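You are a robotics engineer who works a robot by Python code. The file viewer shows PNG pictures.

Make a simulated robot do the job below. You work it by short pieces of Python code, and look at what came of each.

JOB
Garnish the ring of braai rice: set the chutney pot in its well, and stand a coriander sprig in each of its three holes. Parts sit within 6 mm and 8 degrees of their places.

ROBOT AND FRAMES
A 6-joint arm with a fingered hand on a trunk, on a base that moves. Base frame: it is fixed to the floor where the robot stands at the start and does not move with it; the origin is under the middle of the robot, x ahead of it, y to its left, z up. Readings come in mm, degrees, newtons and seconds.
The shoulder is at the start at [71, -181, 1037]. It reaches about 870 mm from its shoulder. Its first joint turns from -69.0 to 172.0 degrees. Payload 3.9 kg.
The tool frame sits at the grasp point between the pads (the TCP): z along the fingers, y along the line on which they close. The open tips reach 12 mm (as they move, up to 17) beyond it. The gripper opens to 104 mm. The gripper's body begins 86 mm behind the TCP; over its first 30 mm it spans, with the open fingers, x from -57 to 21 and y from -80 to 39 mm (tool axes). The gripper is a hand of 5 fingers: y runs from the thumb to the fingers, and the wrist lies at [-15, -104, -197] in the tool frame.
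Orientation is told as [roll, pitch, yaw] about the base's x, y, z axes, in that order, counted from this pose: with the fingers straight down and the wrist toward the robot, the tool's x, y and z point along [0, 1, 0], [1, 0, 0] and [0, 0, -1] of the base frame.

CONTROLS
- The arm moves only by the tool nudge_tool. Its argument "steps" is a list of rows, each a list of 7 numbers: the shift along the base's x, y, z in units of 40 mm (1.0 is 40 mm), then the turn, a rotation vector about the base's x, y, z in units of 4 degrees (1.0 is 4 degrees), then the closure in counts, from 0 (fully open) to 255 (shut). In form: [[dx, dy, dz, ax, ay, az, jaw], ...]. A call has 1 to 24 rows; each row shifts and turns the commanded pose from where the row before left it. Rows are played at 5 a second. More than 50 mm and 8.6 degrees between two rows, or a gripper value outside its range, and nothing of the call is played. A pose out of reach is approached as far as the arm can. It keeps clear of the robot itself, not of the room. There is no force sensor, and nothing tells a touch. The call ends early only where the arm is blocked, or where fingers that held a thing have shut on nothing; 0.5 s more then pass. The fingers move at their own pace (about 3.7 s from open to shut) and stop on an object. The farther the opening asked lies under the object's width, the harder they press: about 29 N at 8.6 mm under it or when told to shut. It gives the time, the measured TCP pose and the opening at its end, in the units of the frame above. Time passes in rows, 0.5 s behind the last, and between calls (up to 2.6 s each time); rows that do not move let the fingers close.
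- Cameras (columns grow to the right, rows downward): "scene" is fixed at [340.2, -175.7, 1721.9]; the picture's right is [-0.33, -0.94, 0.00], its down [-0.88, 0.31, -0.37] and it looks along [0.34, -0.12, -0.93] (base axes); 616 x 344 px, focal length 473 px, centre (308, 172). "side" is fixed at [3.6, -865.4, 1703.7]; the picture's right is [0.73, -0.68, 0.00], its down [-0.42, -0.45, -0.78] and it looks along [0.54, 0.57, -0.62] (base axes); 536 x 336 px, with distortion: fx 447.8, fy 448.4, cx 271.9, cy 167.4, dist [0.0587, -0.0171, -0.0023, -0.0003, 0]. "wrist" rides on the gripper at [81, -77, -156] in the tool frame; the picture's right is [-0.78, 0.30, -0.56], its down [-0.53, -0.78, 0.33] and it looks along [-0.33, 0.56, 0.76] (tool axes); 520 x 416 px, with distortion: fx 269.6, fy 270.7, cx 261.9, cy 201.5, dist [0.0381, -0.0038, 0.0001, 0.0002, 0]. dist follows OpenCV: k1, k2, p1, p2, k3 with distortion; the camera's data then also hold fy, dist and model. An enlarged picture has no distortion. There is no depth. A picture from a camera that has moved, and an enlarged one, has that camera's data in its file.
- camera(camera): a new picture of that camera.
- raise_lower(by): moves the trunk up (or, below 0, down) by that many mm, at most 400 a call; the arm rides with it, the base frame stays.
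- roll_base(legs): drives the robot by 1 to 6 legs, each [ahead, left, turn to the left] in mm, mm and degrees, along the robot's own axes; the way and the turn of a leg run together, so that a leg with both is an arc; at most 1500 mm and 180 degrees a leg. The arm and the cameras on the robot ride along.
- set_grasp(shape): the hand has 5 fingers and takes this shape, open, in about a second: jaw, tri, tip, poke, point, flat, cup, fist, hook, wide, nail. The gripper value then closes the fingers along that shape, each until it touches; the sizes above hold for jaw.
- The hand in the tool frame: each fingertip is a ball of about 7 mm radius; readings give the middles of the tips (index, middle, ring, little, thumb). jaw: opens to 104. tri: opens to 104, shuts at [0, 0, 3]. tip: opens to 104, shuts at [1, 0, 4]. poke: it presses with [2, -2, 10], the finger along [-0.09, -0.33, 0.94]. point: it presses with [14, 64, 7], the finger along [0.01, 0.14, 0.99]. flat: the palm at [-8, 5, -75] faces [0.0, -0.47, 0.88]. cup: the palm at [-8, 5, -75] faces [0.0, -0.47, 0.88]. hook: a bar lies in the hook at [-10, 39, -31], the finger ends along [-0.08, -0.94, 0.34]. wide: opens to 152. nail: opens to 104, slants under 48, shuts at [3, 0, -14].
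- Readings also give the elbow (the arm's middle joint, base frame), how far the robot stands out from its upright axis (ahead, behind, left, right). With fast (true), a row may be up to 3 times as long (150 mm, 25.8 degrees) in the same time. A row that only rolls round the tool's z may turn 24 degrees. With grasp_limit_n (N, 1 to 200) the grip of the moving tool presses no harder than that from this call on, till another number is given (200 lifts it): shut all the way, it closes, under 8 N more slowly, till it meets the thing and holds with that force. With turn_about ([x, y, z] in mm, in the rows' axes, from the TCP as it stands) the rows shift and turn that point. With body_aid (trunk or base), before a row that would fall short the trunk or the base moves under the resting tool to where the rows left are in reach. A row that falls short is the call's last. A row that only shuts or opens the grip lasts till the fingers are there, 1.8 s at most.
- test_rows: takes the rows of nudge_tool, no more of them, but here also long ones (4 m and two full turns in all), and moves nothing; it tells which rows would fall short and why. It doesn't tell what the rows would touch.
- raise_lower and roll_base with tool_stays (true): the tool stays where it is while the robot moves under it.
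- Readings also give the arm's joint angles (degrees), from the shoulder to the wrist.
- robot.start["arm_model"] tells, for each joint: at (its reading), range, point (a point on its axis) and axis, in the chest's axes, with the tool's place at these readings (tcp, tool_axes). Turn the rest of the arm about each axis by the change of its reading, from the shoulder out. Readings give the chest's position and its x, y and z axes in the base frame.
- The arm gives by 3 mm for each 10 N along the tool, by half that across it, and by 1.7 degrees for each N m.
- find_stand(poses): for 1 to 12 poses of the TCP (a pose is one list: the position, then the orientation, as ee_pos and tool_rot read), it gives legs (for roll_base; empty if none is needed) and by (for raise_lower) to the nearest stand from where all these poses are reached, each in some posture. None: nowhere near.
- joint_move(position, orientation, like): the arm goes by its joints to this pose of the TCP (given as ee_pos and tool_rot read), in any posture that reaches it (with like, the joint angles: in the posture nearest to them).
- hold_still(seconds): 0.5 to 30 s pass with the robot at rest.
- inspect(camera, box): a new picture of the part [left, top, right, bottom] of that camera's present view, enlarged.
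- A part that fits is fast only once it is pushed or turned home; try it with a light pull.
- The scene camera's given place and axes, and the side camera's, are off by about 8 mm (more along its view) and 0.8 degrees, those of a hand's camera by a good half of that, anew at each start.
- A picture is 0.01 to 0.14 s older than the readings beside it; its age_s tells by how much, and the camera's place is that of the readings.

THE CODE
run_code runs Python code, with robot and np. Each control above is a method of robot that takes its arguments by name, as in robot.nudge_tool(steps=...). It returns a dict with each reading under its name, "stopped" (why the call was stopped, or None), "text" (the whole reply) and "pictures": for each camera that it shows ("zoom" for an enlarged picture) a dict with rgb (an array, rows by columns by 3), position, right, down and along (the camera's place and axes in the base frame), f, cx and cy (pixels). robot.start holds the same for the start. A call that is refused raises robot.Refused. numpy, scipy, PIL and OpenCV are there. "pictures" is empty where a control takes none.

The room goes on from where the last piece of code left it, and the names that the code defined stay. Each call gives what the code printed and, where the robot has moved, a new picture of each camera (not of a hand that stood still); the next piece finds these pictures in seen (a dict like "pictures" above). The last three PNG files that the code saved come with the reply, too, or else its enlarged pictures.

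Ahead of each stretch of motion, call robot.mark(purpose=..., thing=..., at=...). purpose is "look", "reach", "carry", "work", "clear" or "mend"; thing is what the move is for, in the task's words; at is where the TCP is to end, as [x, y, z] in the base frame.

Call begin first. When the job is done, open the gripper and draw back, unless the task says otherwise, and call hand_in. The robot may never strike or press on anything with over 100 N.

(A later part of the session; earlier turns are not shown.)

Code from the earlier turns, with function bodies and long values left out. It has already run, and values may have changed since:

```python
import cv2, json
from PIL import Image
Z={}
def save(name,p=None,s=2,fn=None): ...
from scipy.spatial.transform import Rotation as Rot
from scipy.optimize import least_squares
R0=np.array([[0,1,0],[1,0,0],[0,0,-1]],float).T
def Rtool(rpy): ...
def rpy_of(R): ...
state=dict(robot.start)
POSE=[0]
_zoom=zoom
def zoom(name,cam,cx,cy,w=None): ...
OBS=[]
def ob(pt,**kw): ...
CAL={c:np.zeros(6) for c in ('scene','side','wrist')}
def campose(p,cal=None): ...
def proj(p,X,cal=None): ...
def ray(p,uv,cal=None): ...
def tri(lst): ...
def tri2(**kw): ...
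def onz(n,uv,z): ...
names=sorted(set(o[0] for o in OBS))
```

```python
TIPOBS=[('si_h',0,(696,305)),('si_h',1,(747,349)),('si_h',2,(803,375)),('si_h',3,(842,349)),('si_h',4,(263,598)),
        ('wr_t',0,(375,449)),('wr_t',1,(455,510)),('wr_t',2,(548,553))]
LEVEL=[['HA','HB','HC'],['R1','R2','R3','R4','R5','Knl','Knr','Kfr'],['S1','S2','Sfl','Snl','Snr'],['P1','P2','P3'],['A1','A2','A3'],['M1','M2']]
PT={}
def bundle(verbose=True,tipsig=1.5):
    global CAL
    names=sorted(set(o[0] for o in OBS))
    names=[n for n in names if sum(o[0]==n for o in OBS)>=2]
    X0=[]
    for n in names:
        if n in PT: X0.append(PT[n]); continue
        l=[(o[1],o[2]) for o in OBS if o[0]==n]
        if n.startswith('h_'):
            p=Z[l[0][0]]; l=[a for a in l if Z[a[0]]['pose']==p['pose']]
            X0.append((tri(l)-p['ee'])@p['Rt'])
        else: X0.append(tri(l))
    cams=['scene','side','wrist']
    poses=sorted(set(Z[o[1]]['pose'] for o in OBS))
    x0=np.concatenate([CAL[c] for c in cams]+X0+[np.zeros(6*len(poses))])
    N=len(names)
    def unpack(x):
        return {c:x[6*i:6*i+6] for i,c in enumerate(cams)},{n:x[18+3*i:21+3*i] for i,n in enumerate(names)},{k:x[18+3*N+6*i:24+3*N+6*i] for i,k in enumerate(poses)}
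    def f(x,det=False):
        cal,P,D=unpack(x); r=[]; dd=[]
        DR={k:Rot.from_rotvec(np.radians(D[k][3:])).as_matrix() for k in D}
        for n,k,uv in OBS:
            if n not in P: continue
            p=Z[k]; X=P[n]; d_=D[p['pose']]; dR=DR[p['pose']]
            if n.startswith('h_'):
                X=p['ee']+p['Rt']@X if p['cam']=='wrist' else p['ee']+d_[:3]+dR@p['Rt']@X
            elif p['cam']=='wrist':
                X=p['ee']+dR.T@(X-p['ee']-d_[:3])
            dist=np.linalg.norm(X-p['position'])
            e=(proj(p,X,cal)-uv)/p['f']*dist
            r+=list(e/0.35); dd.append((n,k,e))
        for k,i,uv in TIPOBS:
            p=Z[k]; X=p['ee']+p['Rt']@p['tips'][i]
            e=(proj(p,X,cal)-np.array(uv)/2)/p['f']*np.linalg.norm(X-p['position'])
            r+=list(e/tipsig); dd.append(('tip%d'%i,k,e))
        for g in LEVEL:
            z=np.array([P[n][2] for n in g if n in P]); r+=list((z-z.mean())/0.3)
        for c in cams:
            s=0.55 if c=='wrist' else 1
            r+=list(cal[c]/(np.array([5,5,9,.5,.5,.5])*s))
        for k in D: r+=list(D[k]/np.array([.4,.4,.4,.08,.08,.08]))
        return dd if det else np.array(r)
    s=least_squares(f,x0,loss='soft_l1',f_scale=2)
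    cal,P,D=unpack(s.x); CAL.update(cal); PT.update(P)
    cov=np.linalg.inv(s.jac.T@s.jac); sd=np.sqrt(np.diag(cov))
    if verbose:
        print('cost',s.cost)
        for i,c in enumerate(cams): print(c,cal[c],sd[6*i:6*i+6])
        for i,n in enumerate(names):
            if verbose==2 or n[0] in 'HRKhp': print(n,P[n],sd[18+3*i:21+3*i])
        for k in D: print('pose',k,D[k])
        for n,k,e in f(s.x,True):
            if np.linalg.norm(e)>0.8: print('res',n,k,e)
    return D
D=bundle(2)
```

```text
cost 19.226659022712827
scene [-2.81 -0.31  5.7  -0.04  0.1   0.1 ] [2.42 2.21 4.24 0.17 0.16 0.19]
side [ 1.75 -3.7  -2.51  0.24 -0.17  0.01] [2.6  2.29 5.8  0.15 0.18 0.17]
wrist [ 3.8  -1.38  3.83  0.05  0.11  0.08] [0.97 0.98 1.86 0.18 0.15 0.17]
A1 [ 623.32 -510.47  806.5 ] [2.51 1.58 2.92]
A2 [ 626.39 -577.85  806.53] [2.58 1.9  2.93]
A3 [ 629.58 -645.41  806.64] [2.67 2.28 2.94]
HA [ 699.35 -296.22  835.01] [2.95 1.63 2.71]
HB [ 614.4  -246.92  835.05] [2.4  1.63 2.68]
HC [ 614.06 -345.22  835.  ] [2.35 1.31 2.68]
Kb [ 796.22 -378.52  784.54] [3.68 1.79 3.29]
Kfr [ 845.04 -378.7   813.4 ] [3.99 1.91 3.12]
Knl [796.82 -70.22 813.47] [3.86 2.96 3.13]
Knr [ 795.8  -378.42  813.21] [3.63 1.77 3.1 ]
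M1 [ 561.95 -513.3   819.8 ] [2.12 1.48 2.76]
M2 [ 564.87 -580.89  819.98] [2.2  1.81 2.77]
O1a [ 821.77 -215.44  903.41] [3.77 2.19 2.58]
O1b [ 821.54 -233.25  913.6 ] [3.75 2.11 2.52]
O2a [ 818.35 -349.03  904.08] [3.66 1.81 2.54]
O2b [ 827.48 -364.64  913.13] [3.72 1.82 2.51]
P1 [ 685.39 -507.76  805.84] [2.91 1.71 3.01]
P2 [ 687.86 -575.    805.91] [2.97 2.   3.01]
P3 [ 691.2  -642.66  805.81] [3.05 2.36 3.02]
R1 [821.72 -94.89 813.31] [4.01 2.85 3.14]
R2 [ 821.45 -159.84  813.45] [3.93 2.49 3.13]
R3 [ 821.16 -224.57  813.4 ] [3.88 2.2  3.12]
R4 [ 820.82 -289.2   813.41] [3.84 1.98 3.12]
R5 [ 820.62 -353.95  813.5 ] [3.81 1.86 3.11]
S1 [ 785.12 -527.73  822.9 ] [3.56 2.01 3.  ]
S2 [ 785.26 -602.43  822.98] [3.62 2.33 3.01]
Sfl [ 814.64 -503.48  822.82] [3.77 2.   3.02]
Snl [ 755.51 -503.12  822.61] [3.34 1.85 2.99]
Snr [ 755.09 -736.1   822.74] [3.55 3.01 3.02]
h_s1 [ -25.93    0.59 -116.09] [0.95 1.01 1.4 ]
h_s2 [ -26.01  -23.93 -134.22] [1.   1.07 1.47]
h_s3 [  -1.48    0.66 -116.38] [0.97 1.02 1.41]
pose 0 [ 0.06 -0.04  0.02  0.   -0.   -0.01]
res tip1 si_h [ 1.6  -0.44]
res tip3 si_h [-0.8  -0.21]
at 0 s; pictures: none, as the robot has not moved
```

```python
def circ(c,r,n=180):
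    t=np.linspace(0,2*np.pi,n); return np.array(c)+r*np.stack([np.cos(t),np.sin(t),0*t],-1)
def fitcirc(obs,x0,fix=None):
    def f(x):
        r=[]
        for k,pts in obs.items():
            P=onz(k,np.array(pts,float),x[2]); r+=list(np.linalg.norm(P[:,:2]-x[:2],axis=1)-x[3])
        if fix: r+=[(x[i]-v)*10 for i,v in fix.items()]
        return r
    s=least_squares(f,x0); return s.x,np.array(s.fun)
pot,res=fitcirc({'si_pot':[(220,356),(425,355),(322,292),(322,420)],'sc_pot':[(585,364),(477,468),(570,557),(683,450)],'wr_pot':[(180,144),(100,212),(330,397),(426,328),(300,176)]},[720,-90,850,26])
print(pot,res)
bot,res=fitcirc({'si_pot':[(322,588),(260,572),(390,570)],'sc_pot':[(620,624),(690,594),(560,605)],'wr_pot':[(270,622),(150,580),(90,525)]},[720,-90,785,26],fix={0:pot[0],1:pot[1]})
print(bot,res)
C=(PT['HA']+PT['HB']+PT['HC'])/3; print(C,[np.linalg.norm(PT[h]-C) for h in('HA','HB','HC')])
well,res=fitcirc({'si_ring':[(530,271),(470,281),(590,283)],'sc_ring':[(615,252),(550,275),(690,283),(720,340),(513,335)],'wr_ring':[(520,336),(600,368),(650,420)]},[642,-296,790,28],fix={0:C[0],1:C[1]})
print(well,res)
h,res=fitcirc({'sc_ring':[(526,129),(571,129),(548,108),(548,150)],'si_ring':[(650,149),(696,150),(673,134),(673,166)]},[700,-296,835,5]); print(h,res)
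h,res=fitcirc({'sc_r':[(636,405),(666,405),(651,418)],'si_r':[(490,379),(515,380),(502,387)]},[820,-289,813,5],fix={2:813.4}); print(h,res)
def overlay(name,curves,pts=(),s=2,fn=None,p=None):
    p=Z[name] if p is None else p
    im=cv2.resize(p['rgb'],None,fx=s,fy=s,interpolation=cv2.INTER_CUBIC).copy()
    cols=[(0,255,255),(255,0,255),(255,255,0),(0,255,0),(255,0,0)]
    for i,c in enumerate(curves):
        uv=proj(p,c)*s-0.5; cv2.polylines(im,[np.round(uv*16).astype(np.int32)],False,cols[i%5],1,cv2.LINE_AA,4)
    for X in pts:
        uv=proj(p,X)*s-0.5; cv2.drawMarker(im,tuple(int(round(a)) for a in uv),(255,0,0),cv2.MARKER_CROSS,12,1)
    Image.fromarray(im).save((fn or name+'_o')+'.png')
overlay('si_ring',[circ([C[0],C[1],835],32),circ(well[:3],well[3]),circ([C[0],C[1],828],28.5)])
overlay('sc_ring',[circ([C[0],C[1],835],32),circ(well[:3],well[3]),circ([C[0],C[1],828],28.5)])
overlay('si_pot',[circ(pot[:3],pot[3]),circ([pot[0],pot[1],783.5],pot[3])]+[np.array([PT[r],PT[r]+[0,0,70]]) for r in('R1','R2')],[PT[r]+[0,0,z] for r in('R1','R2') for z in range(0,80,10)])
```

```text
[714.67 -88.16 846.44  27.9 ] [ 0.09  0.3  -0.29 -0.13 -0.07 -0.16  0.   -0.02  0.14  0.11 -0.   -0.13  0.14]
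[714.68 -88.16 785.76  27.41] [ 0.53  0.18  0.28  0.17  0.22 -0.07 -0.47 -0.61 -0.22  0.02 -0.05]
[ 642.6  -296.12  835.02] [np.float64(56.74114052690126), np.float64(56.70748915550879), np.float64(56.78860187665166)]
[ 642.62 -296.18  794.49   31.04] [-1.26 -0.62  0.08  1.17  0.15  0.38 -0.47 -1.19 -1.28 -0.23  3.26  0.12 -0.57]
[ 699.33 -296.33  834.78    6.45] [-0.16 -0.14  0.06 -0.18  0.24  0.02  0.04  0.12]
[ 820.95 -289.17  813.4     3.58] [-0.07 -0.22  0.    0.05  0.11  0.12 -0.01]
at 0 s; pictures: si_ring_o.png, sc_ring_o.png, si_pot_o.png
```

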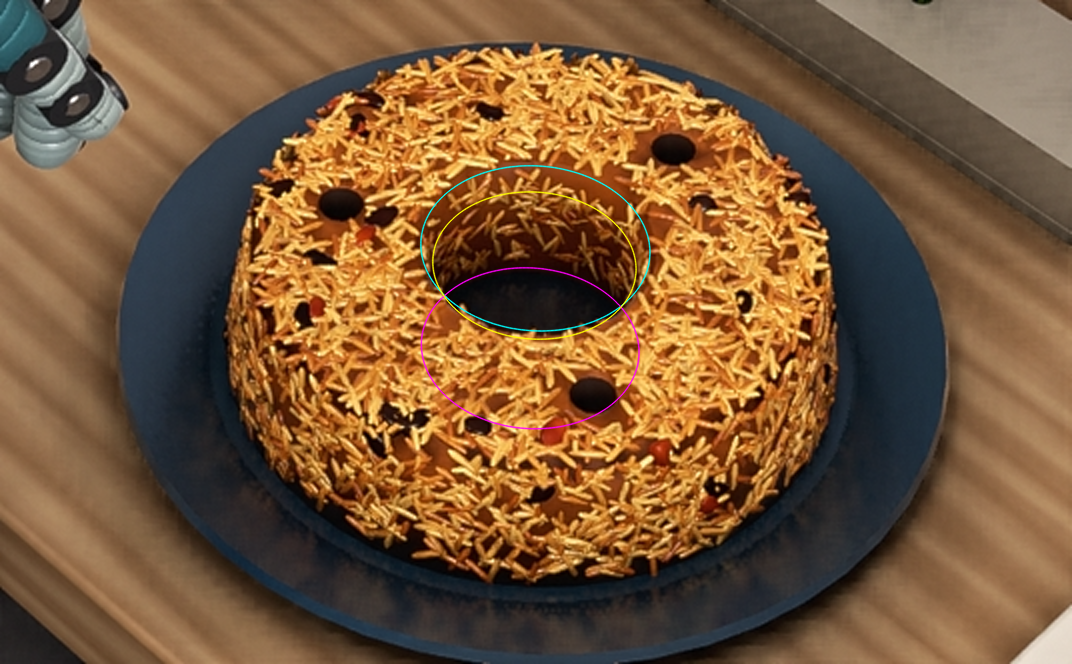

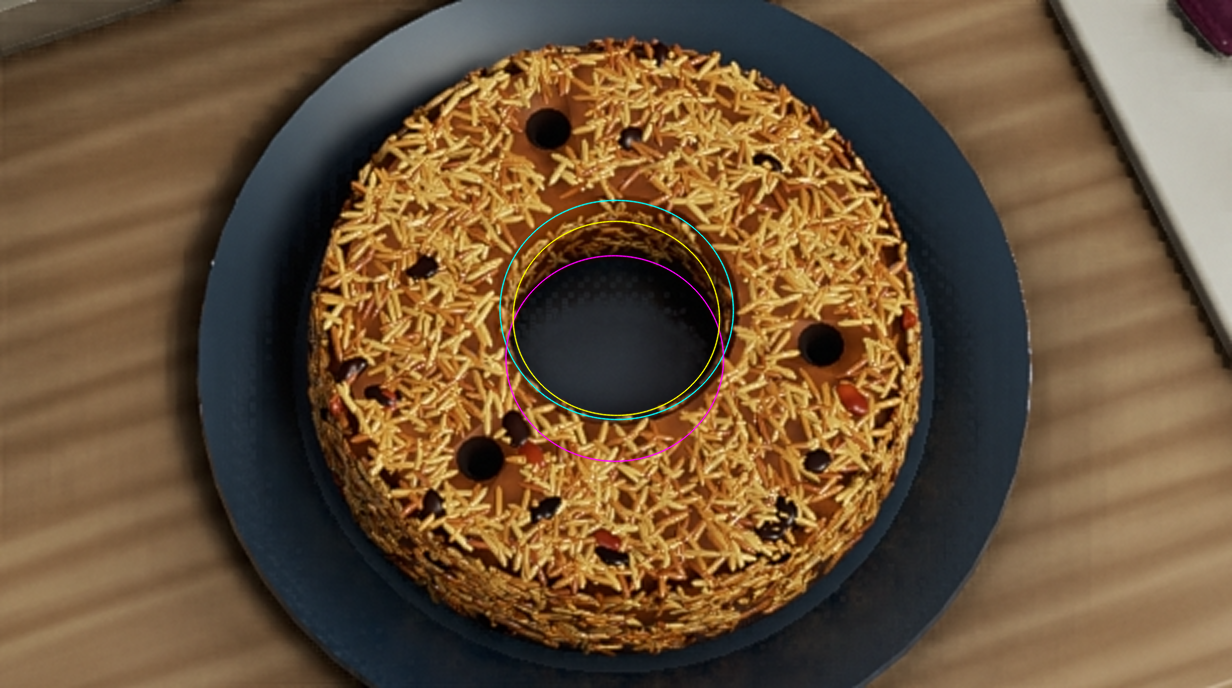

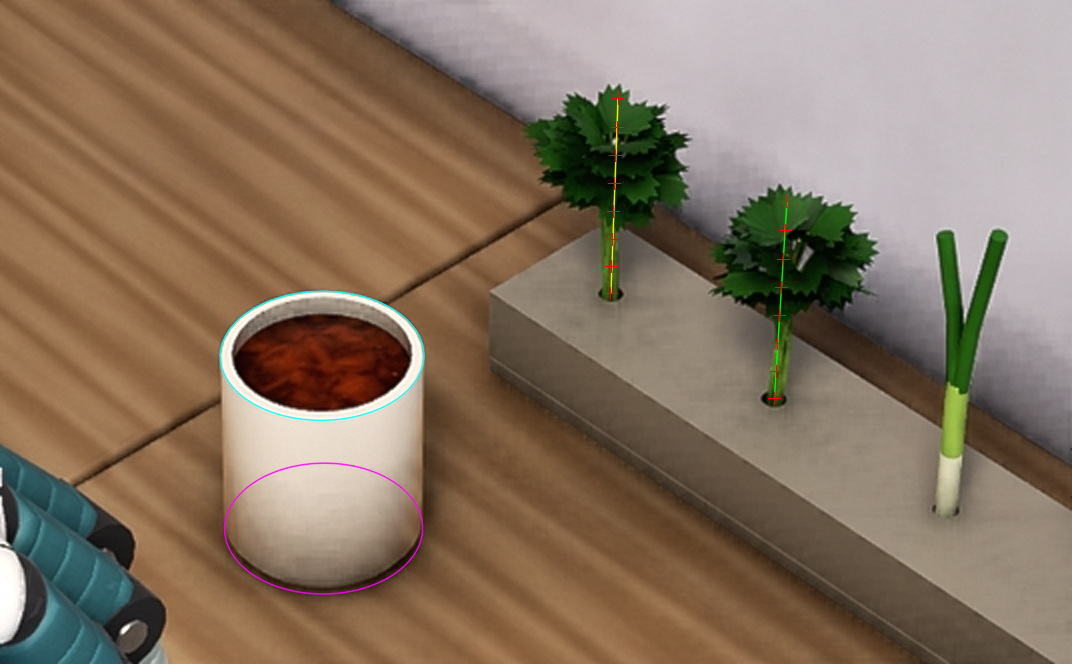

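```python
print('wall/table back', onz('sc_pot',(275,86),783.5), onz('sc_r',(1200,36),783.5), onz('si_r',(1000,570),783.5), onz('si_pot',(400,50),783.5))
print('table front', onz('sc_t',(1098,515),783.5))
Z['sc0']=dict(robot.start['pictures']['scene'],cam='scene'); Z['si0']=dict(robot.start['pictures']['side'],cam='side')
print('shelf corner', tri2(sc0=(2*199,2*104),si0=(2*328,2*62)), tri2(sc0=(2*199,2*104),si0=(2*273,2*86)))
def jaw_of(w): return float(np.clip(255*(1-w/104.),0,255))
CMD={'p':np.array(state['ee_pos'],float),'R':Rtool(state['tool_rot']),'j':0.}
def rows_from(poses,p0=None,R0_=None):
    p=CMD['p'].copy() if p0 is None else p0; R=CMD['R'].copy() if R0_ is None else R0_; rows=[]
    for q,Q,j in poses:
        rv=Rot.from_matrix(Q@R.T).as_rotvec(degrees=True)
        rows.append([float(a) for a in list((q-p)/40)+list(rv/4)+[j]]); p,R=q,Q
    return rows
def Rs(yaw,th):
    return Rot.from_euler('z',yaw,degrees=True).as_matrix()@Rot.from_euler('x',th,degrees=True).as_matrix()@R0
print(Rs(0,45))
for nm,p,R in [('pot',[714,-88,845],Rs(0,0)),('well',[642,-296,850],Rs(0,0))]+[('s%d %d'%(y,t),q,Rs(y,t)) for q in ([821,-95,833],[821,-289,833],[614,-345,855]) for y,t in((0,0),(-55,45),(-90,45))]:
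    r=robot.test_rows(steps=rows_from([(np.array(p,float),R,0)]))
    print(nm,p,r['text'])
```

```text
wall/table back [889.47 -26.08 783.5 ] [ 888.23 -451.83  783.5 ] [ 889.91 -421.09  783.5 ] [888.51  64.36 783.5 ]
table front [ 496.03 -795.65  783.5 ]
shelf corner (array([ 727.58, -187.12, 1216.73]), array([75.49, 75.49])) (array([ 676.79, -145.49, 1187.33]), array([3.61, 3.61]))
[[ 0.    1.    0.  ]
 [ 0.71  0.    0.71]
 [ 0.71  0.   -0.71]]
pot [714, -88, 845] would fall short: row 1 (row 1: joint 2 at its end (1 is at the shoulder); short by 392.0 mm and 0.0 degrees; another posture of the arm reaches the last pose; with body_aid the robot looks for a place from which the rows are in reach)
fingertips at the last pose, as now bent (base frame): [[771.0, -80.0, 845.0], [772.0, -97.0, 844.0], [772.0, -114.0, 848.0], [770.0, -129.0, 867.0], [654.0, -86.0, 847.0]]
well [642, -296, 850] would fall short: row 1 (row 1: joint 2 at its end (1 is at the shoulder); short by 59.0 mm and 0.0 degrees; another posture of the arm reaches the last pose; with body_aid the robot looks for a place from which the rows are in reach)
fingertips at the last pose, as now bent (base frame): [[699.0, -288.0, 850.0], [700.0, -305.0, 849.0], [700.0, -322.0, 853.0], [698.0, -337.0, 872.0], [582.0, -294.0, 852.0]]
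s0 0 [821, -95, 833] would fall short: row 1 (row 1: joint 2 at its end (1 is at the shoulder); short by 476.0 mm and 0.0 degrees; the last pose is in reach with the trunk moved by -50.0 mm; with body_aid the robot looks for a place from which the rows are in reach)
fingertips at the last pose, as now bent (base frame): [[878.0, -87.0, 833.0], [879.0, -104.0, 832.0], [879.0, -121.0, 836.0], [877.0, -136.0, 855.0], [761.0, -93.0, 835.0]]
s-55 45 [821, -95, 833] would fall short: row 1 (row 1: joint 2 at its end (1 is at the shoulder); short by 318.0 mm and 35.0 degrees; another posture of the arm reaches the last pose; with body_aid the robot looks for a place from which the rows are in reach)
fingertips at the last pose, as now bent (base frame): [[859.0, -136.0, 839.0], [850.0, -144.0, 826.0], [838.0, -152.0, 817.0], [817.0, -164.0, 819.0], [787.0, -43.0, 835.0]]
s-90 45 [821, -95, 833] would fall short: row 1 (row 1: joint 2 at its end (1 is at the shoulder); short by 379.0 mm and 59.0 degrees; another posture of the arm reaches the last pose; with body_aid the robot looks for a place from which the rows are in reach)
fingertips at the last pose, as now bent (base frame): [[826.0, -151.0, 839.0], [815.0, -152.0, 826.0], [800.0, -152.0, 817.0], [776.0, -150.0, 819.0], [821.0, -34.0, 835.0]]
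s0 0 [821, -289, 833] would fall short: row 1 (row 1: joint 2 at its end (1 is at the shoulder); short by 325.0 mm and 0.0 degrees; the last pose is in reach with the trunk moved by -50.0 mm; with body_aid the robot looks for a place from which the rows are in reach)
fingertips at the last pose, as now bent (base frame): [[878.0, -281.0, 833.0], [879.0, -298.0, 832.0], [879.0, -315.0, 836.0], [877.0, -330.0, 855.0], [761.0, -287.0, 835.0]]
s-55 45 [821, -289, 833] every row is in reach
fingertips at the last pose, as now bent (base frame): [[859.0, -330.0, 839.0], [850.0, -338.0, 826.0], [838.0, -346.0, 817.0], [817.0, -358.0, 819.0], [787.0, -237.0, 835.0]]
s-90 45 [821, -289, 833] would fall short: row 1 (row 1: joint 2 at its end (1 is at the shoulder); short by 228.0 mm and 39.0 degrees; another posture of the arm reaches the last pose; with body_aid the robot looks for a place from which the rows are in reach)
fingertips at the last pose, as now bent (base frame): [[826.0, -345.0, 839.0], [815.0, -346.0, 826.0], [800.0, -346.0, 817.0], [776.0, -344.0, 819.0], [821.0, -228.0, 835.0]]
s0 0 [614, -345, 855] would fall short: row 1 (row 1: the arm can't take that pose from this posture; short by 361.0 mm and 0.0 degrees; another posture of the arm reaches the last pose; with body_aid the robot looks for a place from which the rows are in reach)
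fingertips at the last pose, as now bent (base frame): [[671.0, -337.0, 855.0], [672.0, -354.0, 854.0], [672.0, -371.0, 858.0], [670.0, -386.0, 877.0], [554.0, -343.0, 857.0]]
s-55 45 [614, -345, 855] would fall short: row 1 (row 1: the arm can't take that pose from this posture; short by 380.0 mm and 68.0 degrees; another posture of the arm reaches the last pose; with body_aid the robot looks for a place from which the rows are in reach)
fingertips at the last pose, as now bent (base frame): [[652.0, -386.0, 861.0], [643.0, -394.0, 848.0], [631.0, -402.0, 839.0], [610.0, -414.0, 841.0], [580.0, -293.0, 857.0]]
s-90 45 [614, -345, 855] would fall short: row 1 (row 1: the arm can't take that pose from this posture; short by 381.0 mm and 95.0 degrees; another posture of the arm reaches the last pose; with body_aid the robot looks for a place from which the rows are in reach)
fingertips at the last pose, as now bent (base frame): [[619.0, -401.0, 861.0], [608.0, -402.0, 848.0], [593.0, -402.0, 839.0], [569.0, -400.0, 841.0], [614.0, -284.0, 857.0]]
at 0 s; pictures: scene, wrist, side
```

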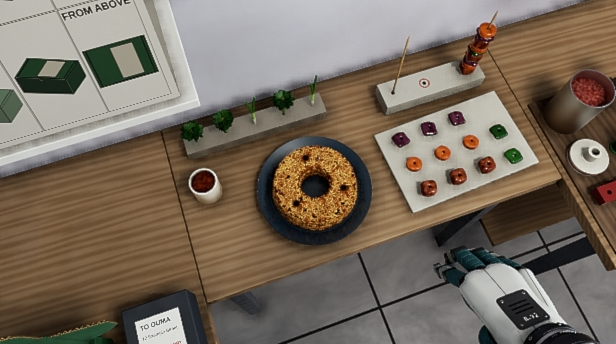

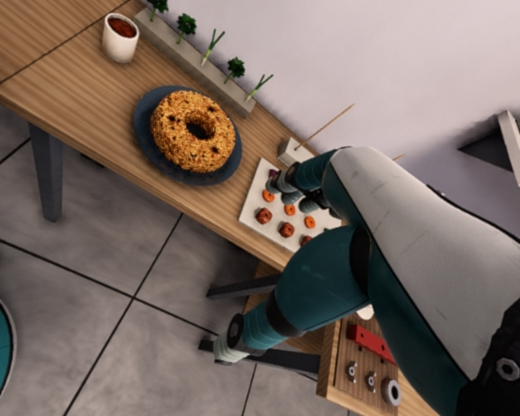

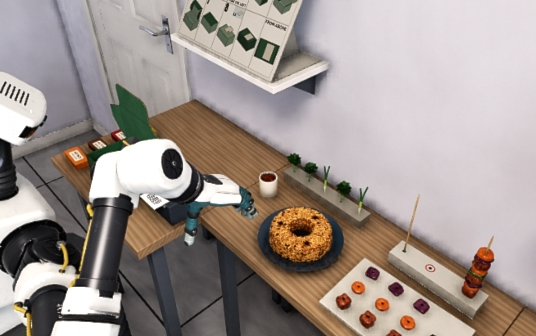

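```python
AM=robot.start['arm_model']
AT=np.array(AM['at']); RNG=np.array(AM['range']); AP=np.array(AM['point']); AX=np.array(AM['axis'])
def chest(st=None):
    st=state if st is None else st
    return np.array(st['chest position']),np.array(st['chest axes']).T
def rodr(a,t):
    K=np.array([[0,-a[2],a[1]],[a[2],0,-a[0]],[-a[1],a[0],0]]); return np.eye(3)+np.sin(t)*K+(1-np.cos(t))*K@K
AXn=[a/np.linalg.norm(a) if np.linalg.norm(a)>0 else a for a in AX]
def fk(q,ch=None):
    cp,cR=chest() if ch is None else ch
    R=cR.copy(); t=cp.copy(); pts=[]
    for i in range(7):
        pts.append(R@AP[i]+t)
        if i==2: continue
        Ri=rodr(AXn[i],np.radians(q[i]-AT[i])); t=t+R@(AP[i]-Ri@AP[i]); R=R@Ri
    return R@np.array(AM['tcp'])+t, R@np.array(AM['tool_axes']).T, np.array(pts)
print(fk(AT))
IDX=[0,1,3,4,5,6]
def ik(p,R,q0,ch=None,bounds=True):
    def f(x):
        q=np.zeros(7); q[IDX]=x; a,B,_=fk(q,ch)
        return np.concatenate([a-p,200*Rot.from_matrix(B@R.T).as_rotvec()])
    x0=np.array(q0,float)[IDX]
    if bounds: s=least_squares(f,np.clip(x0,RNG[IDX,0]+.1,RNG[IDX,1]-.1),bounds=(RNG[IDX,0],RNG[IDX,1]),max_nfev=60)
    else: s=least_squares(f,x0,max_nfev=60)
    q=np.zeros(7); q[IDX]=s.x; return q,np.linalg.norm(s.fun)
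def allik(p,R,ch=None,n=25):
    rng=np.random.default_rng(0); out=[]
    for i in range(n):
        q,e=ik(np.array(p,float),R,rng.uniform(RNG[:,0],RNG[:,1]),ch)
        if e<0.5 and not any(np.abs(q-o).max()<2 for o in out): out.append(q)
    return sorted(out,key=lambda q:(round(q[1]),q[4]))
for nm,p,R in [('start',state['ee_pos'],Rs(0,0)),('pot',[714,-88,845],Rs(0,0)),('pothover',[714,-88,915],Rs(0,0)),('well',[642,-296,850],Rs(0,0))]+[('s%d %d'%(y,t),q,Rs(y,t)) for q in ([821,-95,833],[821,-289,833],[614,-345,855]) for y,t in((-55,45),(-90,45))]:
    print(nm,p)
    for q in allik(p,R): print('   ',q,'elbow',fk(q)[2][3],'wrist',fk(q)[2][5])
```

```text
(array([ 326.21, -365.28, 1122.9 ]), array([[-0.,  1.,  0.],
       [ 1.,  0., -0.],
       [-0.,  0., -1.]]), array([[  72.22, -111.57, 1036.95],
       [  72.17, -181.27, 1036.91],
       [  43.8 , -274.15, 1057.52],
       [  -4.78, -490.82, 1129.87],
       [  61.47, -454.07, 1197.32],
       [ 221.73, -379.82, 1320.19],
       [ 254.83, -379.96, 1276.19]]))
start [327.1, -369.9, 1120.3]
    [  77.13   93.16    0.    130.12  110.07 -108.09   42.6 ] elbow [  69.08 -511.65 1071.87] wrist [ 222.64 -384.9  1317.56]
    [ 72.5  101.07   0.   129.96 112.48 -99.92  39.78] elbow [  33.15 -506.   1095.33] wrist [ 222.64 -384.9  1317.57]
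    [  63.07  103.66    0.    107.06  -73.33   98.03 -163.27] elbow [  32.1  -502.79 1110.45] wrist [ 222.54 -384.95 1317.49]
pot [714, -88, 845]
    [ 68.49 -17.8    0.    71.17 -16.91 -89.97   5.67] elbow [347.29 -80.17 880.51] wrist [ 609.55 -103.04 1042.27]
pothover [714, -88, 915]
    [ 76.75 -17.5    0.    69.62 -15.76 -96.66   6.06] elbow [367.37 -81.83 921.38] wrist [ 609.55 -103.04 1112.27]
well [642, -296, 850]
    [  58.65   11.92    0.     95.91   12.16 -103.89    1.26] elbow [ 322.63 -249.66  829.65] wrist [ 537.55 -311.04 1047.27]
s-55 45 [821, -95, 833]
    [ 66.62 -15.8    0.    55.24 -30.86 -57.19  83.05] elbow [344.69 -91.2  869.6 ] wrist [638.15 -95.47 961.89]
s-90 45 [821, -95, 833]
    [ 84.49 -20.64   0.    13.52 -61.28 -68.58 139.19] elbow [374.65 -64.68 964.13] wrist [670.96   9.54 961.85]
    [ 78.95 -14.77   0.    43.4  127.55  77.11 -65.76] elbow [375.56 -96.95 930.96] wrist [670.85   9.49 961.8 ]
s-55 45 [821, -289, 833]
    [ 66.84   5.33   0.    59.27  -5.23 -57.65  68.67] elbow [ 354.2  -212.03  864.04] wrist [ 638.15 -289.49  961.89]
s-90 45 [821, -289, 833]
    [ 73.42  -4.06   0.    39.85 -46.42 -64.73 115.55] elbow [ 372.67 -157.9   897.16] wrist [ 670.96 -184.47  961.87]
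    [ 71.55   5.77   0.    58.04 147.06  73.18 -80.9 ] elbow [ 367.22 -214.6   887.89] wrist [ 670.86 -184.5   961.79]
s-55 45 [614, -345, 855]
    [ 33.49  29.04   0.   117.59  14.24 -82.08  80.43] elbow [ 198.96 -341.95  775.27] wrist [ 431.15 -345.48  983.89]
    [  34.03   54.9     0.    106.94 -142.61   68.99  -95.34] elbow [ 166.76 -452.01  869.24] wrist [ 431.07 -345.5   983.78]
s-90 45 [614, -345, 855]
    [ 42.26   2.1    0.   107.01 -34.99 -90.95  90.06] elbow [ 257.31 -193.44  761.36] wrist [ 463.95 -240.5   983.88]
at 0 s; pictures: none, as the robot has not moved
```

```python
for yaw in (0,15,25):
    print('yaw',yaw)
    for p in ([700,-95,925],[714,-88,845],[642,-296,920],[642,-296,850]):
        q,e=ik(np.array(p,float),Rs(yaw,0),[70,-10,0,70,-10,-90,5]); print(p,q,round(e,2),fk(q)[2][3])
qh,e=ik(np.array([705,-92,925.]),Rs(15,0),[70,-10,0,70,-10,-90,5])
for s in np.linspace(0,1,11):
    q=AT+(qh-AT)*s; a,B,P=fk(q); print(round(s,1),a,rpy_of(B),'elbow',P[3],'wrist',P[5])
print('box',tri2(sc0=(2*189,2*291),si0=(2*205,2*196)), onz('sc0',(2*189,2*291),850), onz('sc0',(2*206,2*303),783.5))
print(robot.find_stand(poses=[[714,-88,845,0,0,15],[642,-296,920,0,0,15],[642,-296,850,0,0,15]])['text'])
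```

```text
yaw 0
[700, -95, 925] [  75.97  -17.45    0.     74.09  -15.97 -100.18    4.8 ] 0.0 [365.85 -82.08 917.37]
[714, -88, 845] [ 68.49 -17.8    0.    71.17 -16.91 -89.97   5.67] 0.0 [347.29 -80.17 880.51]
[642, -296, 920] [  68.12   11.56    0.     94.04   11.86 -111.53    0.87] 0.0 [ 353.66 -247.65  873.42]
[642, -296, 850] [  58.65   11.92    0.     95.91   12.16 -103.89    1.26] 0.0 [ 322.63 -249.66  829.65]
yaw 15
[700, -95, 925] [  76.59  -13.98    0.     75.38   -3.6  -102.06   -6.52] 0.0 [ 371.96 -101.37  918.09]
[714, -88, 845] [ 69.24 -14.45   0.    72.46  -4.67 -91.92  -7.4 ] 0.0 [353.74 -98.73 881.09]
[642, -296, 920] [  68.81   16.03    0.     92.84   25.97 -111.53   -7.65] 0.0 [ 350.55 -272.71  880.34]
[642, -296, 850] [  59.42   16.5     0.     94.66   26.02 -103.91   -8.46] 0.0 [ 320.73 -275.29  837.55]
yaw 25
[700, -95, 925] [  77.55  -11.53    0.     74.77    4.8  -103.44  -13.6 ] 0.0 [ 376.71 -115.2   921.72]
[714, -88, 845] [ 70.38 -12.07   0.    71.75   3.55 -93.52 -15.6 ] 0.0 [ 359.42 -112.11  885.  ]
[642, -296, 920] [  69.91   18.43    0.     90.54   34.39 -111.73  -14.21] 0.0 [ 350.09 -285.93  888.  ]
[642, -296, 850] [  60.63   18.94    0.     92.37   34.34 -104.3   -15.76] 0.0 [ 321.77 -288.7   845.79]
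0.0 [ 326.21 -365.28 1122.9 ] [-0.14 -0.01  0.  ] elbow [  -4.78 -490.82 1129.87] wrist [ 221.73 -379.82 1320.19]
0.1 [ 379.   -390.24 1139.29] [ 0.94 -8.66  3.01] elbow [  50.66 -508.77 1088.56] wrist [ 247.19 -415.42 1318.3 ]
0.2 [ 432.5  -412.1  1144.84] [  2.6  -15.61   3.87] elbow [ 109.32 -511.24 1047.93] wrist [ 281.02 -446.33 1305.88]
0.3 [ 487.17 -426.95 1137.48] [  4.87 -20.34   3.11] elbow [ 168.37 -498.13 1009.96] wrist [ 323.31 -467.63 1284.27]
0.4 [ 542.32 -429.96 1117.14] [  7.38 -22.57   1.55] elbow [ 224.9  -470.05  976.43] wrist [ 372.67 -474.8  1255.92]
0.5 [ 595.76 -416.62 1085.92] [  9.43 -22.33   0.2 ] elbow [ 276.06 -428.33  948.77] wrist [ 426.31 -464.35 1223.98]
0.6 [ 643.89 -384.04 1047.77] [ 10.39 -19.96  -0.06] elbow [ 319.2  -374.93  928.07] wrist [ 480.36 -434.25 1191.95]
0.7 [ 682.4  -331.86 1007.71] [  9.91 -16.01   1.31] elbow [ 352.03 -312.39  915.  ] wrist [ 530.27 -384.11 1163.21]
0.8 [ 707.15 -262.46  971.  ] [  7.94 -11.05   4.4 ] elbow [ 372.72 -243.66  909.81] wrist [ 571.22 -315.2  1140.69]
0.9 [ 715.13 -180.53  942.26] [ 4.59 -5.59  9.07] elbow [ 380.01 -171.97  912.31] wrist [ 598.54 -230.32 1126.6 ]
1.0 [705. -92. 925.] [-0.  0. 15.] elbow [ 373.29 -100.73  921.92] wrist [ 608.   -133.57 1122.27]
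box (array([527.4 ,  -9.46, 831.12]), array([5.39, 5.39])) [518.69 -10.69 850.  ] [499.42 -23.22 783.5 ]
legs: []
by: -100.0
at 0 s; pictures: scene, wrist, side
```

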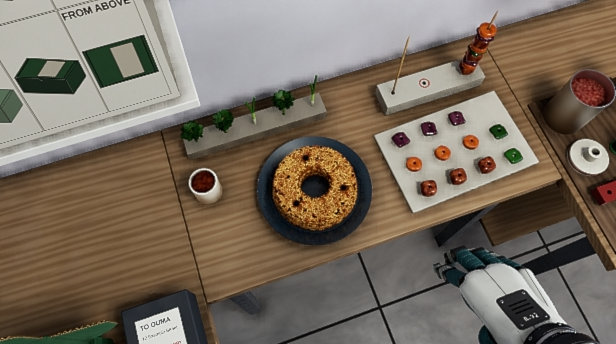

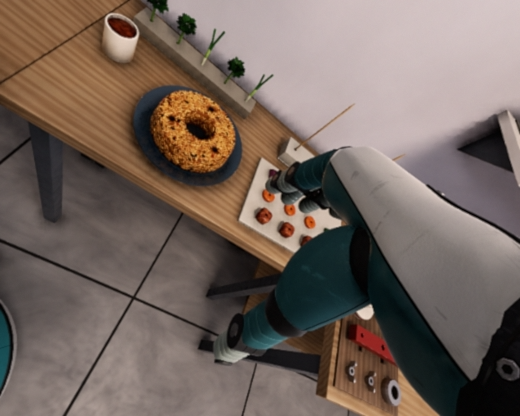

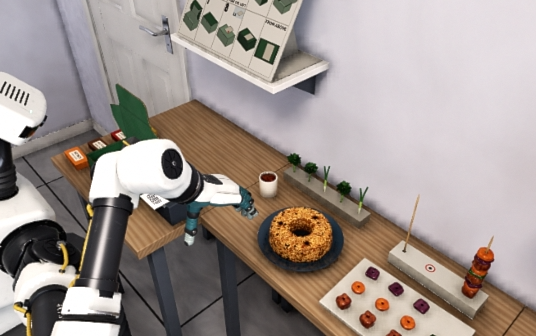

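```python
zoom('sc_sh','scene',130,95,260); save('sc_sh')
zoom('si_sh','side',270,70,160); save('si_sh')
zoom('si_w','side',160,190,200)
ee=np.array(state['ee_pos']);Rt=Rtool(state['tool_rot']); W=ee+Rt@np.array([-15,-104,-197])
t=np.linspace(0,2*np.pi,90)
cc,cR=campose(Z['si_w'])
overlay('si_w',[W+r*(np.outer(np.cos(t),cR[:,0])+np.outer(np.sin(t),cR[:,1])) for r in (40,60,80)],[W,ee+Rt@np.array([81,-77,-156])])
for p in [[714,-88,845,0,0,15],[714,-88,900,0,0,15],[642,-296,920,0,0,15],[642,-296,905,0,0,15],[642,-296,850,0,0,15],[614,-345,900,0,0,0]]:
    print(p,robot.find_stand(poses=[p])['text'].replace('\n',' '))
```

```text
[714, -88, 845, 0, 0, 15] legs: [] by: -100.0
[714, -88, 900, 0, 0, 15] legs: [[0.0, 0.0, 15.0]] by: 0.0
[642, -296, 920, 0, 0, 15] legs: [] by: 0.0
[642, -296, 905, 0, 0, 15] legs: [] by: 0.0
[642, -296, 850, 0, 0, 15] legs: [] by: 0.0
[614, -345, 900, 0, 0, 0] legs: [] by: 0.0
at 0 s; pictures: scene, wrist, side, sc_sh.png, si_sh.png, si_w_o.png
```

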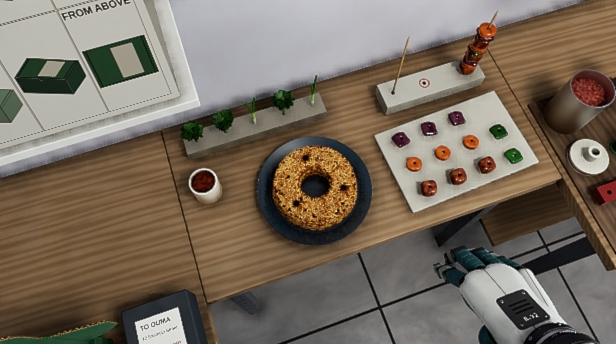

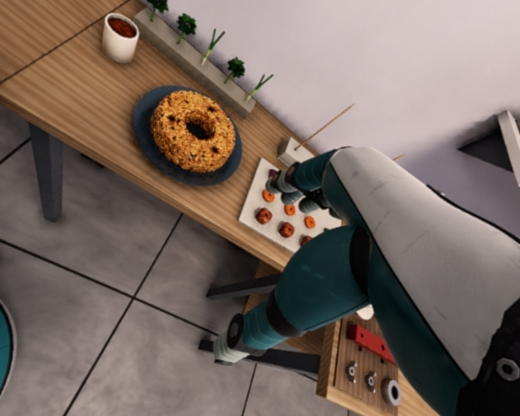

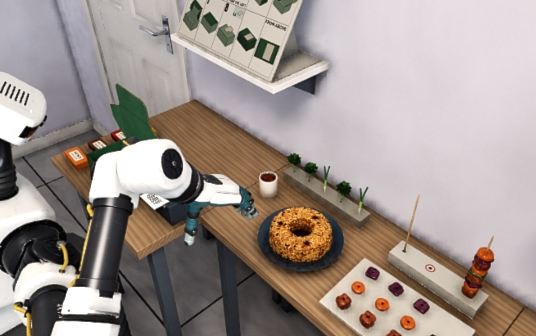

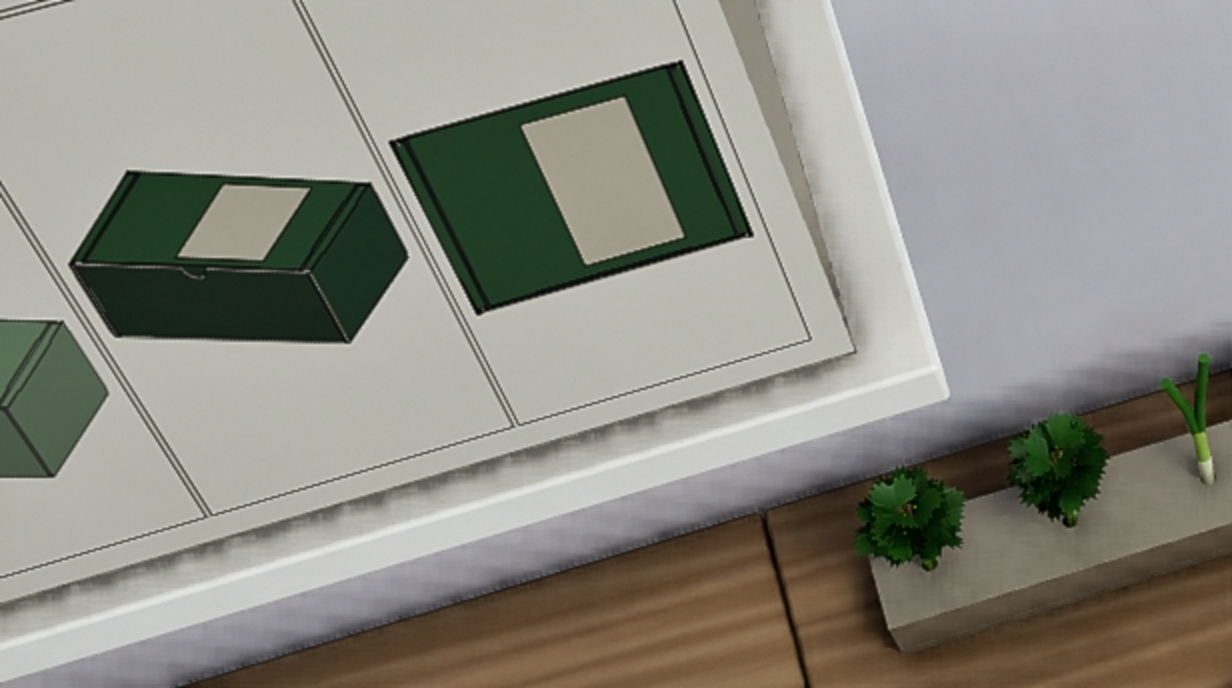

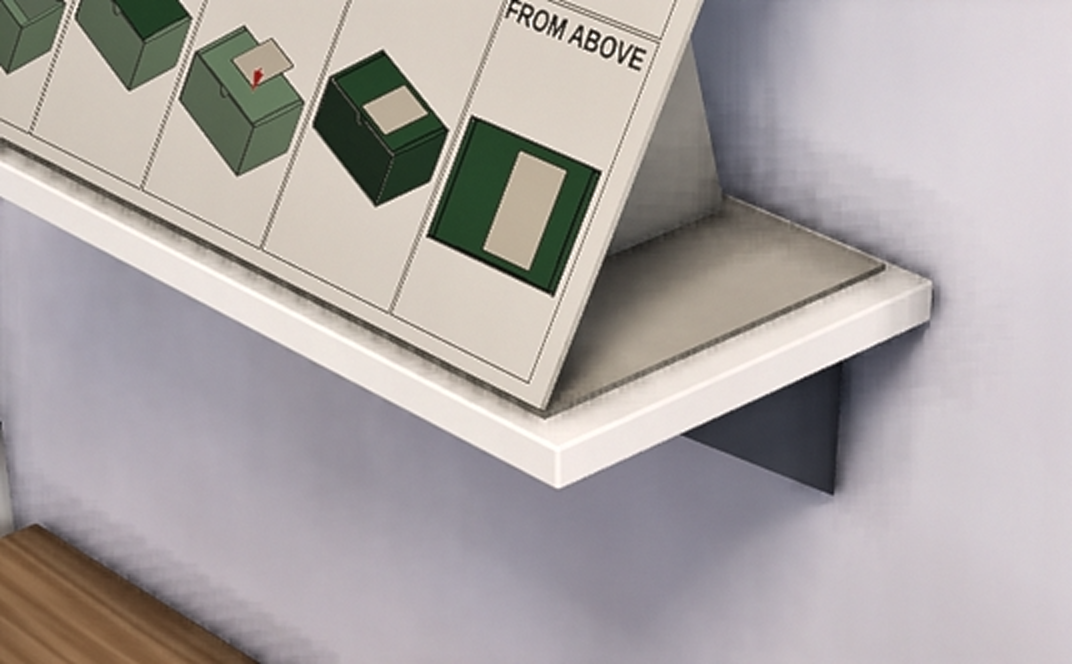

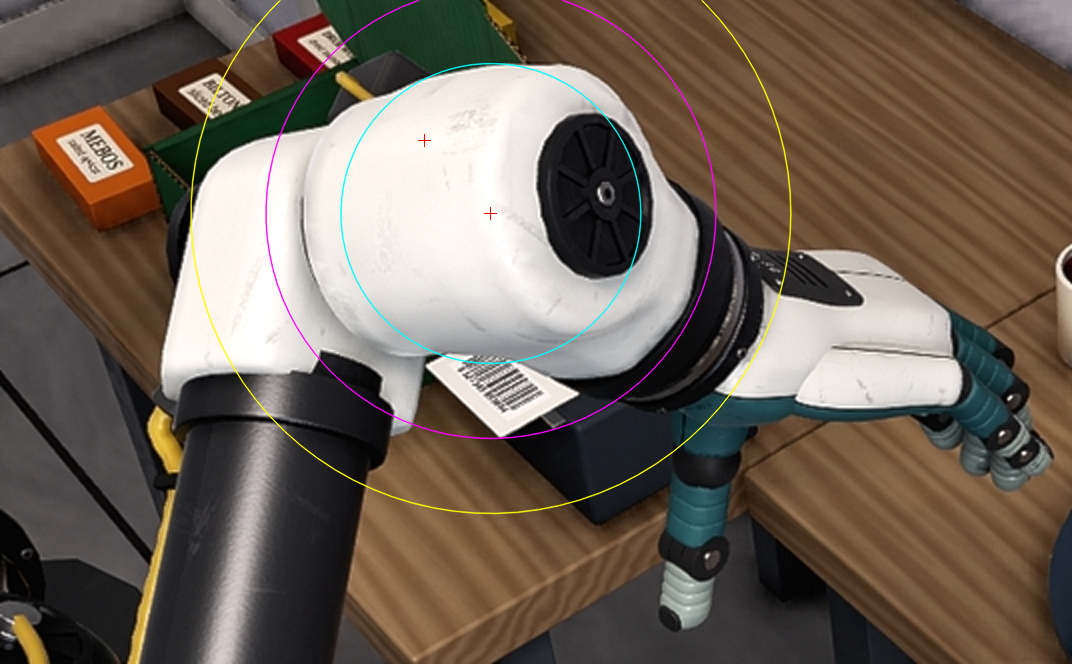

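```python
print('shelf bottom corner',tri2(sc_sh=(947,398),si_sh=(558,488)),tri2(sc_sh=(939,367),si_sh=(558,448)))
def onx(n,uv,x):
    c,d=ray(Z[n],np.array(uv)/2); return c+d*((x-c[0])/d[0])
print('bracket',onx('si_sh',(835,493),889))
ob('B1',sc_sh=(810,340),si_sh=(529,382)); ob('B2',sc_sh=(522,126),si_sh=(519,151)); ob('B3',sc_sh=(626,96),si_sh=(567,170)); ob('B4',sc_sh=(685,236),si_sh=(531,271)); ob('B5',sc_sh=(209,516),si_sh=(262,247))
ee=np.array(state['ee_pos']);Rt=Rtool(state['tool_rot'])
for nm,kw in [('iPIP',dict(sc_h=(309,257),wr_t=(476,367))),('iDIP',dict(sc_h=(261,228),wr_t=(393,402)))]:
    X,r=tri2(**kw); print(nm,(X-ee)@Rt,r)
def upd(r):
    global state
    state=dict(state,**{k:v for k,v in r.items() if k!='pictures'}); POSE[0]+=1
    print(r['text'])
robot.mark(purpose='reach',thing='chutney pot',at=[715,-88,846])
upd(robot.set_grasp(shape='tri'))
zoom('si_h1','side',220,212,120); save('si_h1')
zoom('wr_h1','wrist',320,250,300); save('wr_h1')
```

```text
shelf bottom corner (array([ 684.46, -143.1 , 1163.5 ]), array([0.1, 0.1])) (array([ 683.46, -144.42, 1181.08]), array([0.3, 0.3]))
bracket [ 889.   -101.52 1067.4 ]
iPIP [ 16.03  43.82 -38.99] [0.34 0.34]
iDIP [ 14.1   52.49 -15.06] [0.43 0.43]
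clock: 0.9
ee_pos: [327.0, -369.8, 1120.2]
tool_rot: [0.0, 0.0, 0.0]
opening: 102.0
shape: tri
fingertips: [[7.9, 57.4, 3.3], [-9.0, 58.5, 4.0], [-24.6, -7.8, -50.7], [-37.1, -9.8, -54.9], [0.0, -59.1, 1.6]]
joint angles: [67.6, 110.5, 0.0, 129.9, 116.4, -90.6, 36.9]
elbow: [-4.2, -493.1, 1129.7]
trunk travel left (down, up): [-156.0, 301.0]
robot x, y, heading: [0.7, 0.5, 0.0]
stands out: [402.0, 284.0, 284.0, 574.0]
chest position: [34.1, -3.8, 1045.2]
chest axes: [[0.972, 0.0009, -0.2348], [0.0, 1.0, 0.0037], [0.2348, -0.0036, 0.972]]
at 1 s; pictures: scene, wrist, side, si_h1.png, wr_h1.png
```

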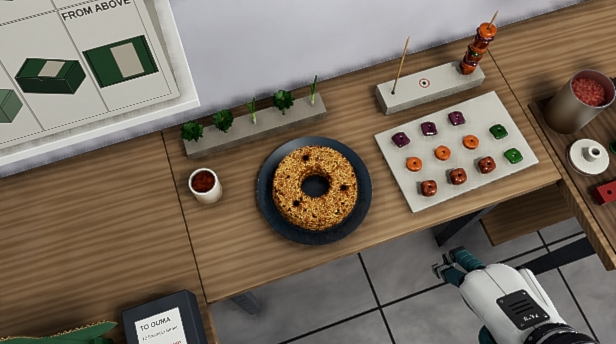

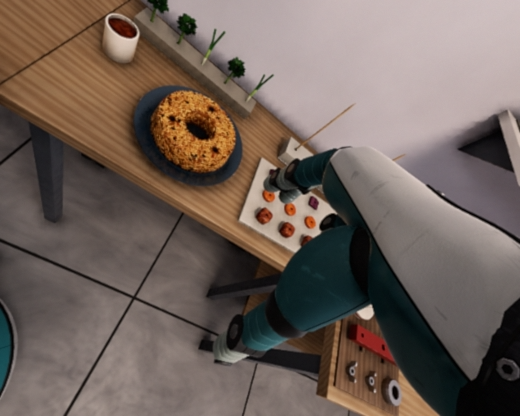

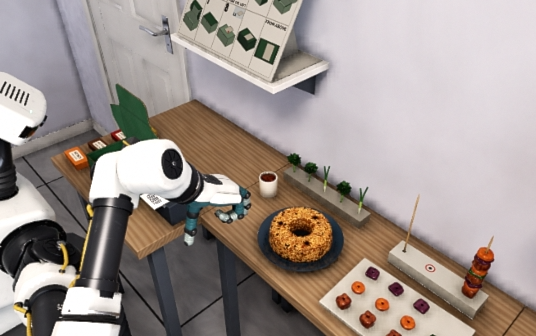

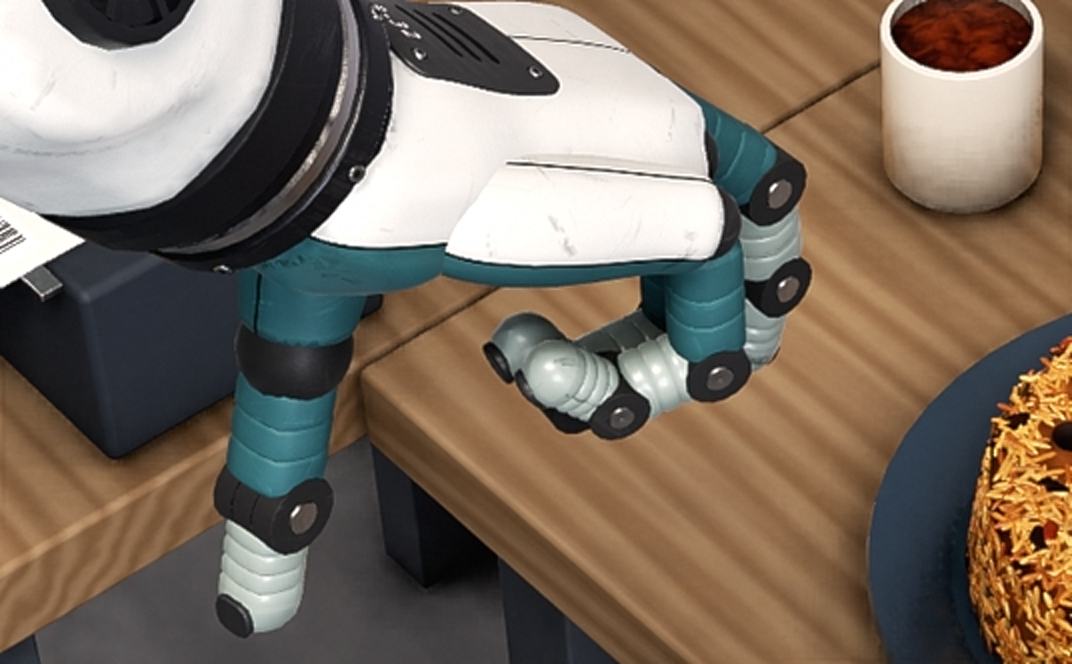

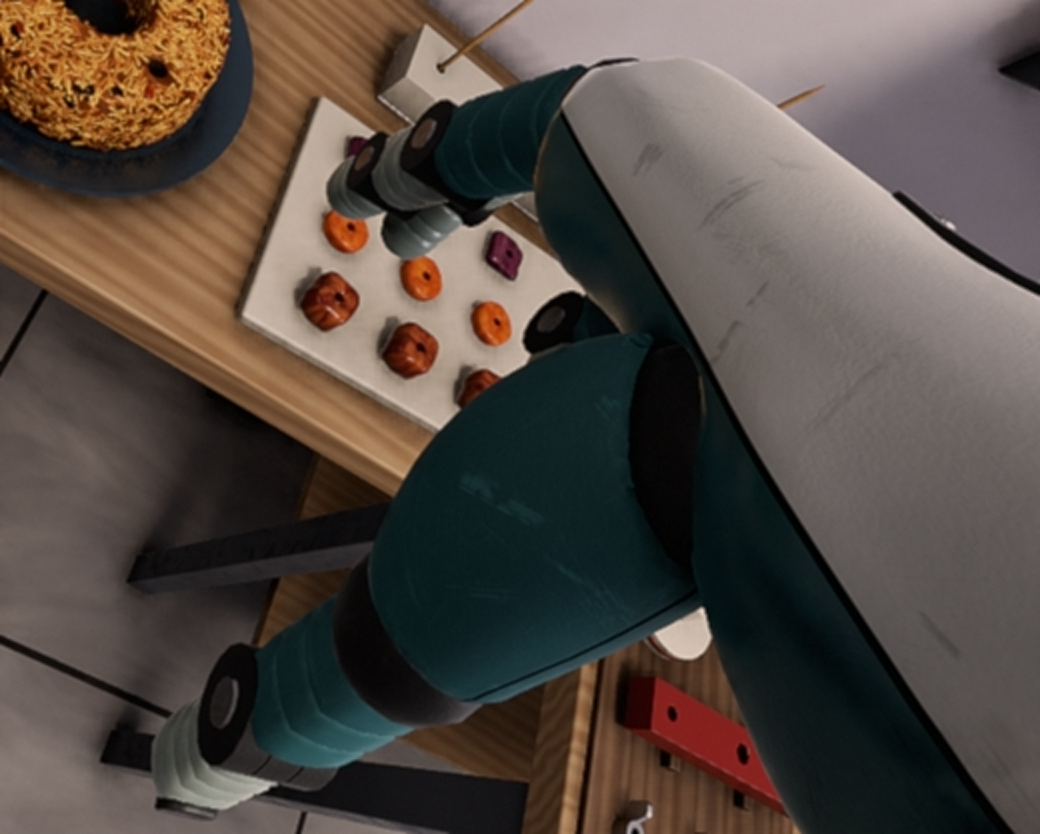

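```python
def ontoolx(n,uv,x):
    p=Z[n]; c,d=ray(p,np.array(uv)/2); c=(c-p['ee'])@p['Rt']; d=d@p['Rt']; return c+d*((x-c[0])/d[0])
print('thumb IP',ontoolx('si_h',(307,515),-10),ontoolx('wr_h',(392,421),10))
print('thumb MCP',ontoolx('si_h',(298,358),0))
print('lit PIP',ontoolx('si_h1',(719,378),-51),'DIP',ontoolx('si_h1',(621,416),-47),'knuckle',ontoolx('si_h1',(700,225),-48))
print('mid PIP',ontoolx('si_h1',(779,193),-17),'DIP',ontoolx('si_h1',(788,289),-17))
print('ring PIP',ontoolx('wr_h1',(552,318),-19))
def hand_caps(w,shape='tip'):
    a=w/104.
    it=np.array([2 if shape=='tip' else 8,7+w/2,4.]); th=np.array([0,-7.5-w/2,3.])
    ik_=np.array([12,24,-78.]); ip=np.array([7,26+18*a,-35-4*a]); idp=it+(ip-it)*0.44+[0,2*(1-a),0]
    tm=np.array([0,-34-14*a,-52.]); ti=np.array([0,-20-35*a,-19.])
    caps=[(it,idp,8),(idp,ip,9),(ip,ik_,10),(th,ti,9.5),(ti,tm,11.5),(tm,np.array([8,-36,-92.]),14)]
    if shape=='tip':
        caps+=[([-9,-6,-48],[-9,0,-30],8),([-9,0,-30],[-9,25,-30],9),([-9,25,-30],[-9,29,-75],10)]
    else:
        o=np.array([-17,1,0]); caps+=[(it+o,idp+o+[0,5,0],8),(idp+o+[0,5,0],ip+o+[0,8,0],9),(ip+o+[0,8,0],[-9,29,-75],10)]
    caps+=[([-24.6,-7.8,-50.7],[-26,-2,-32],8),([-26,-2,-32],[-27,23,-32],9),([-27,23,-32],[-29,26,-77],10)]
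    caps+=[([-37,-9.8,-55],[-39,-5,-36],8),([-39,-5,-36],[-43,19,-36],9),([-43,19,-36],[-48,21,-80],10)]
    for x,k in ((10,[24,-80]),(-9,[27,-78]),(-29,[25,-79]),(-45,[20,-82])):
        caps.append(([x,k[0],k[1]],[x*0.7-5,-35,-118],14))
    caps.append(([-15,-58,-136],[-15,-104,-197],42))
    caps.append(([81,-77,-156],[81,-90,-175],25))
    return [(np.array(a,float),np.array(b,float),r) for a,b,r in caps]
def hand_sph(w,shape='tip'):
    S=[]
    for a,b,r in hand_caps(w,shape):
        for s in np.linspace(0,1,max(2,int(np.linalg.norm(a-b)/6))): S.append(list(a+(b-a)*s)+[r])
    return np.array(S)
def draw_hand(n,w,shape,fn):
    p=Z[n]; cc,cR=campose(p); t=np.linspace(0,2*np.pi,30); cv=[]
    for a,b,r in hand_caps(w,shape):
        for X in (a,b): cv.append(p['ee']+p['Rt']@X+r*(np.outer(np.cos(t),cR[:,0])+np.outer(np.sin(t),cR[:,1])))
    overlay(n,cv,fn=fn)
draw_hand('si_h1',102,'tri','m1'); draw_hand('wr_h1',102,'tri','m2')
```

```text
thumb IP [-10.   -51.97 -23.94] [ 10.   -53.41 -23.74]
thumb MCP [  0.   -43.07 -53.28]
lit PIP [-51.    19.32 -42.51] DIP [-47.    -1.88 -43.65] knuckle [-48.    19.36 -80.72]
mid PIP [-17.    63.87 -41.6 ] DIP [-17.    65.07 -13.8 ]
ring PIP [-19.    24.47 -42.41]
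at 1 s; pictures: m1.png, m2.png
```

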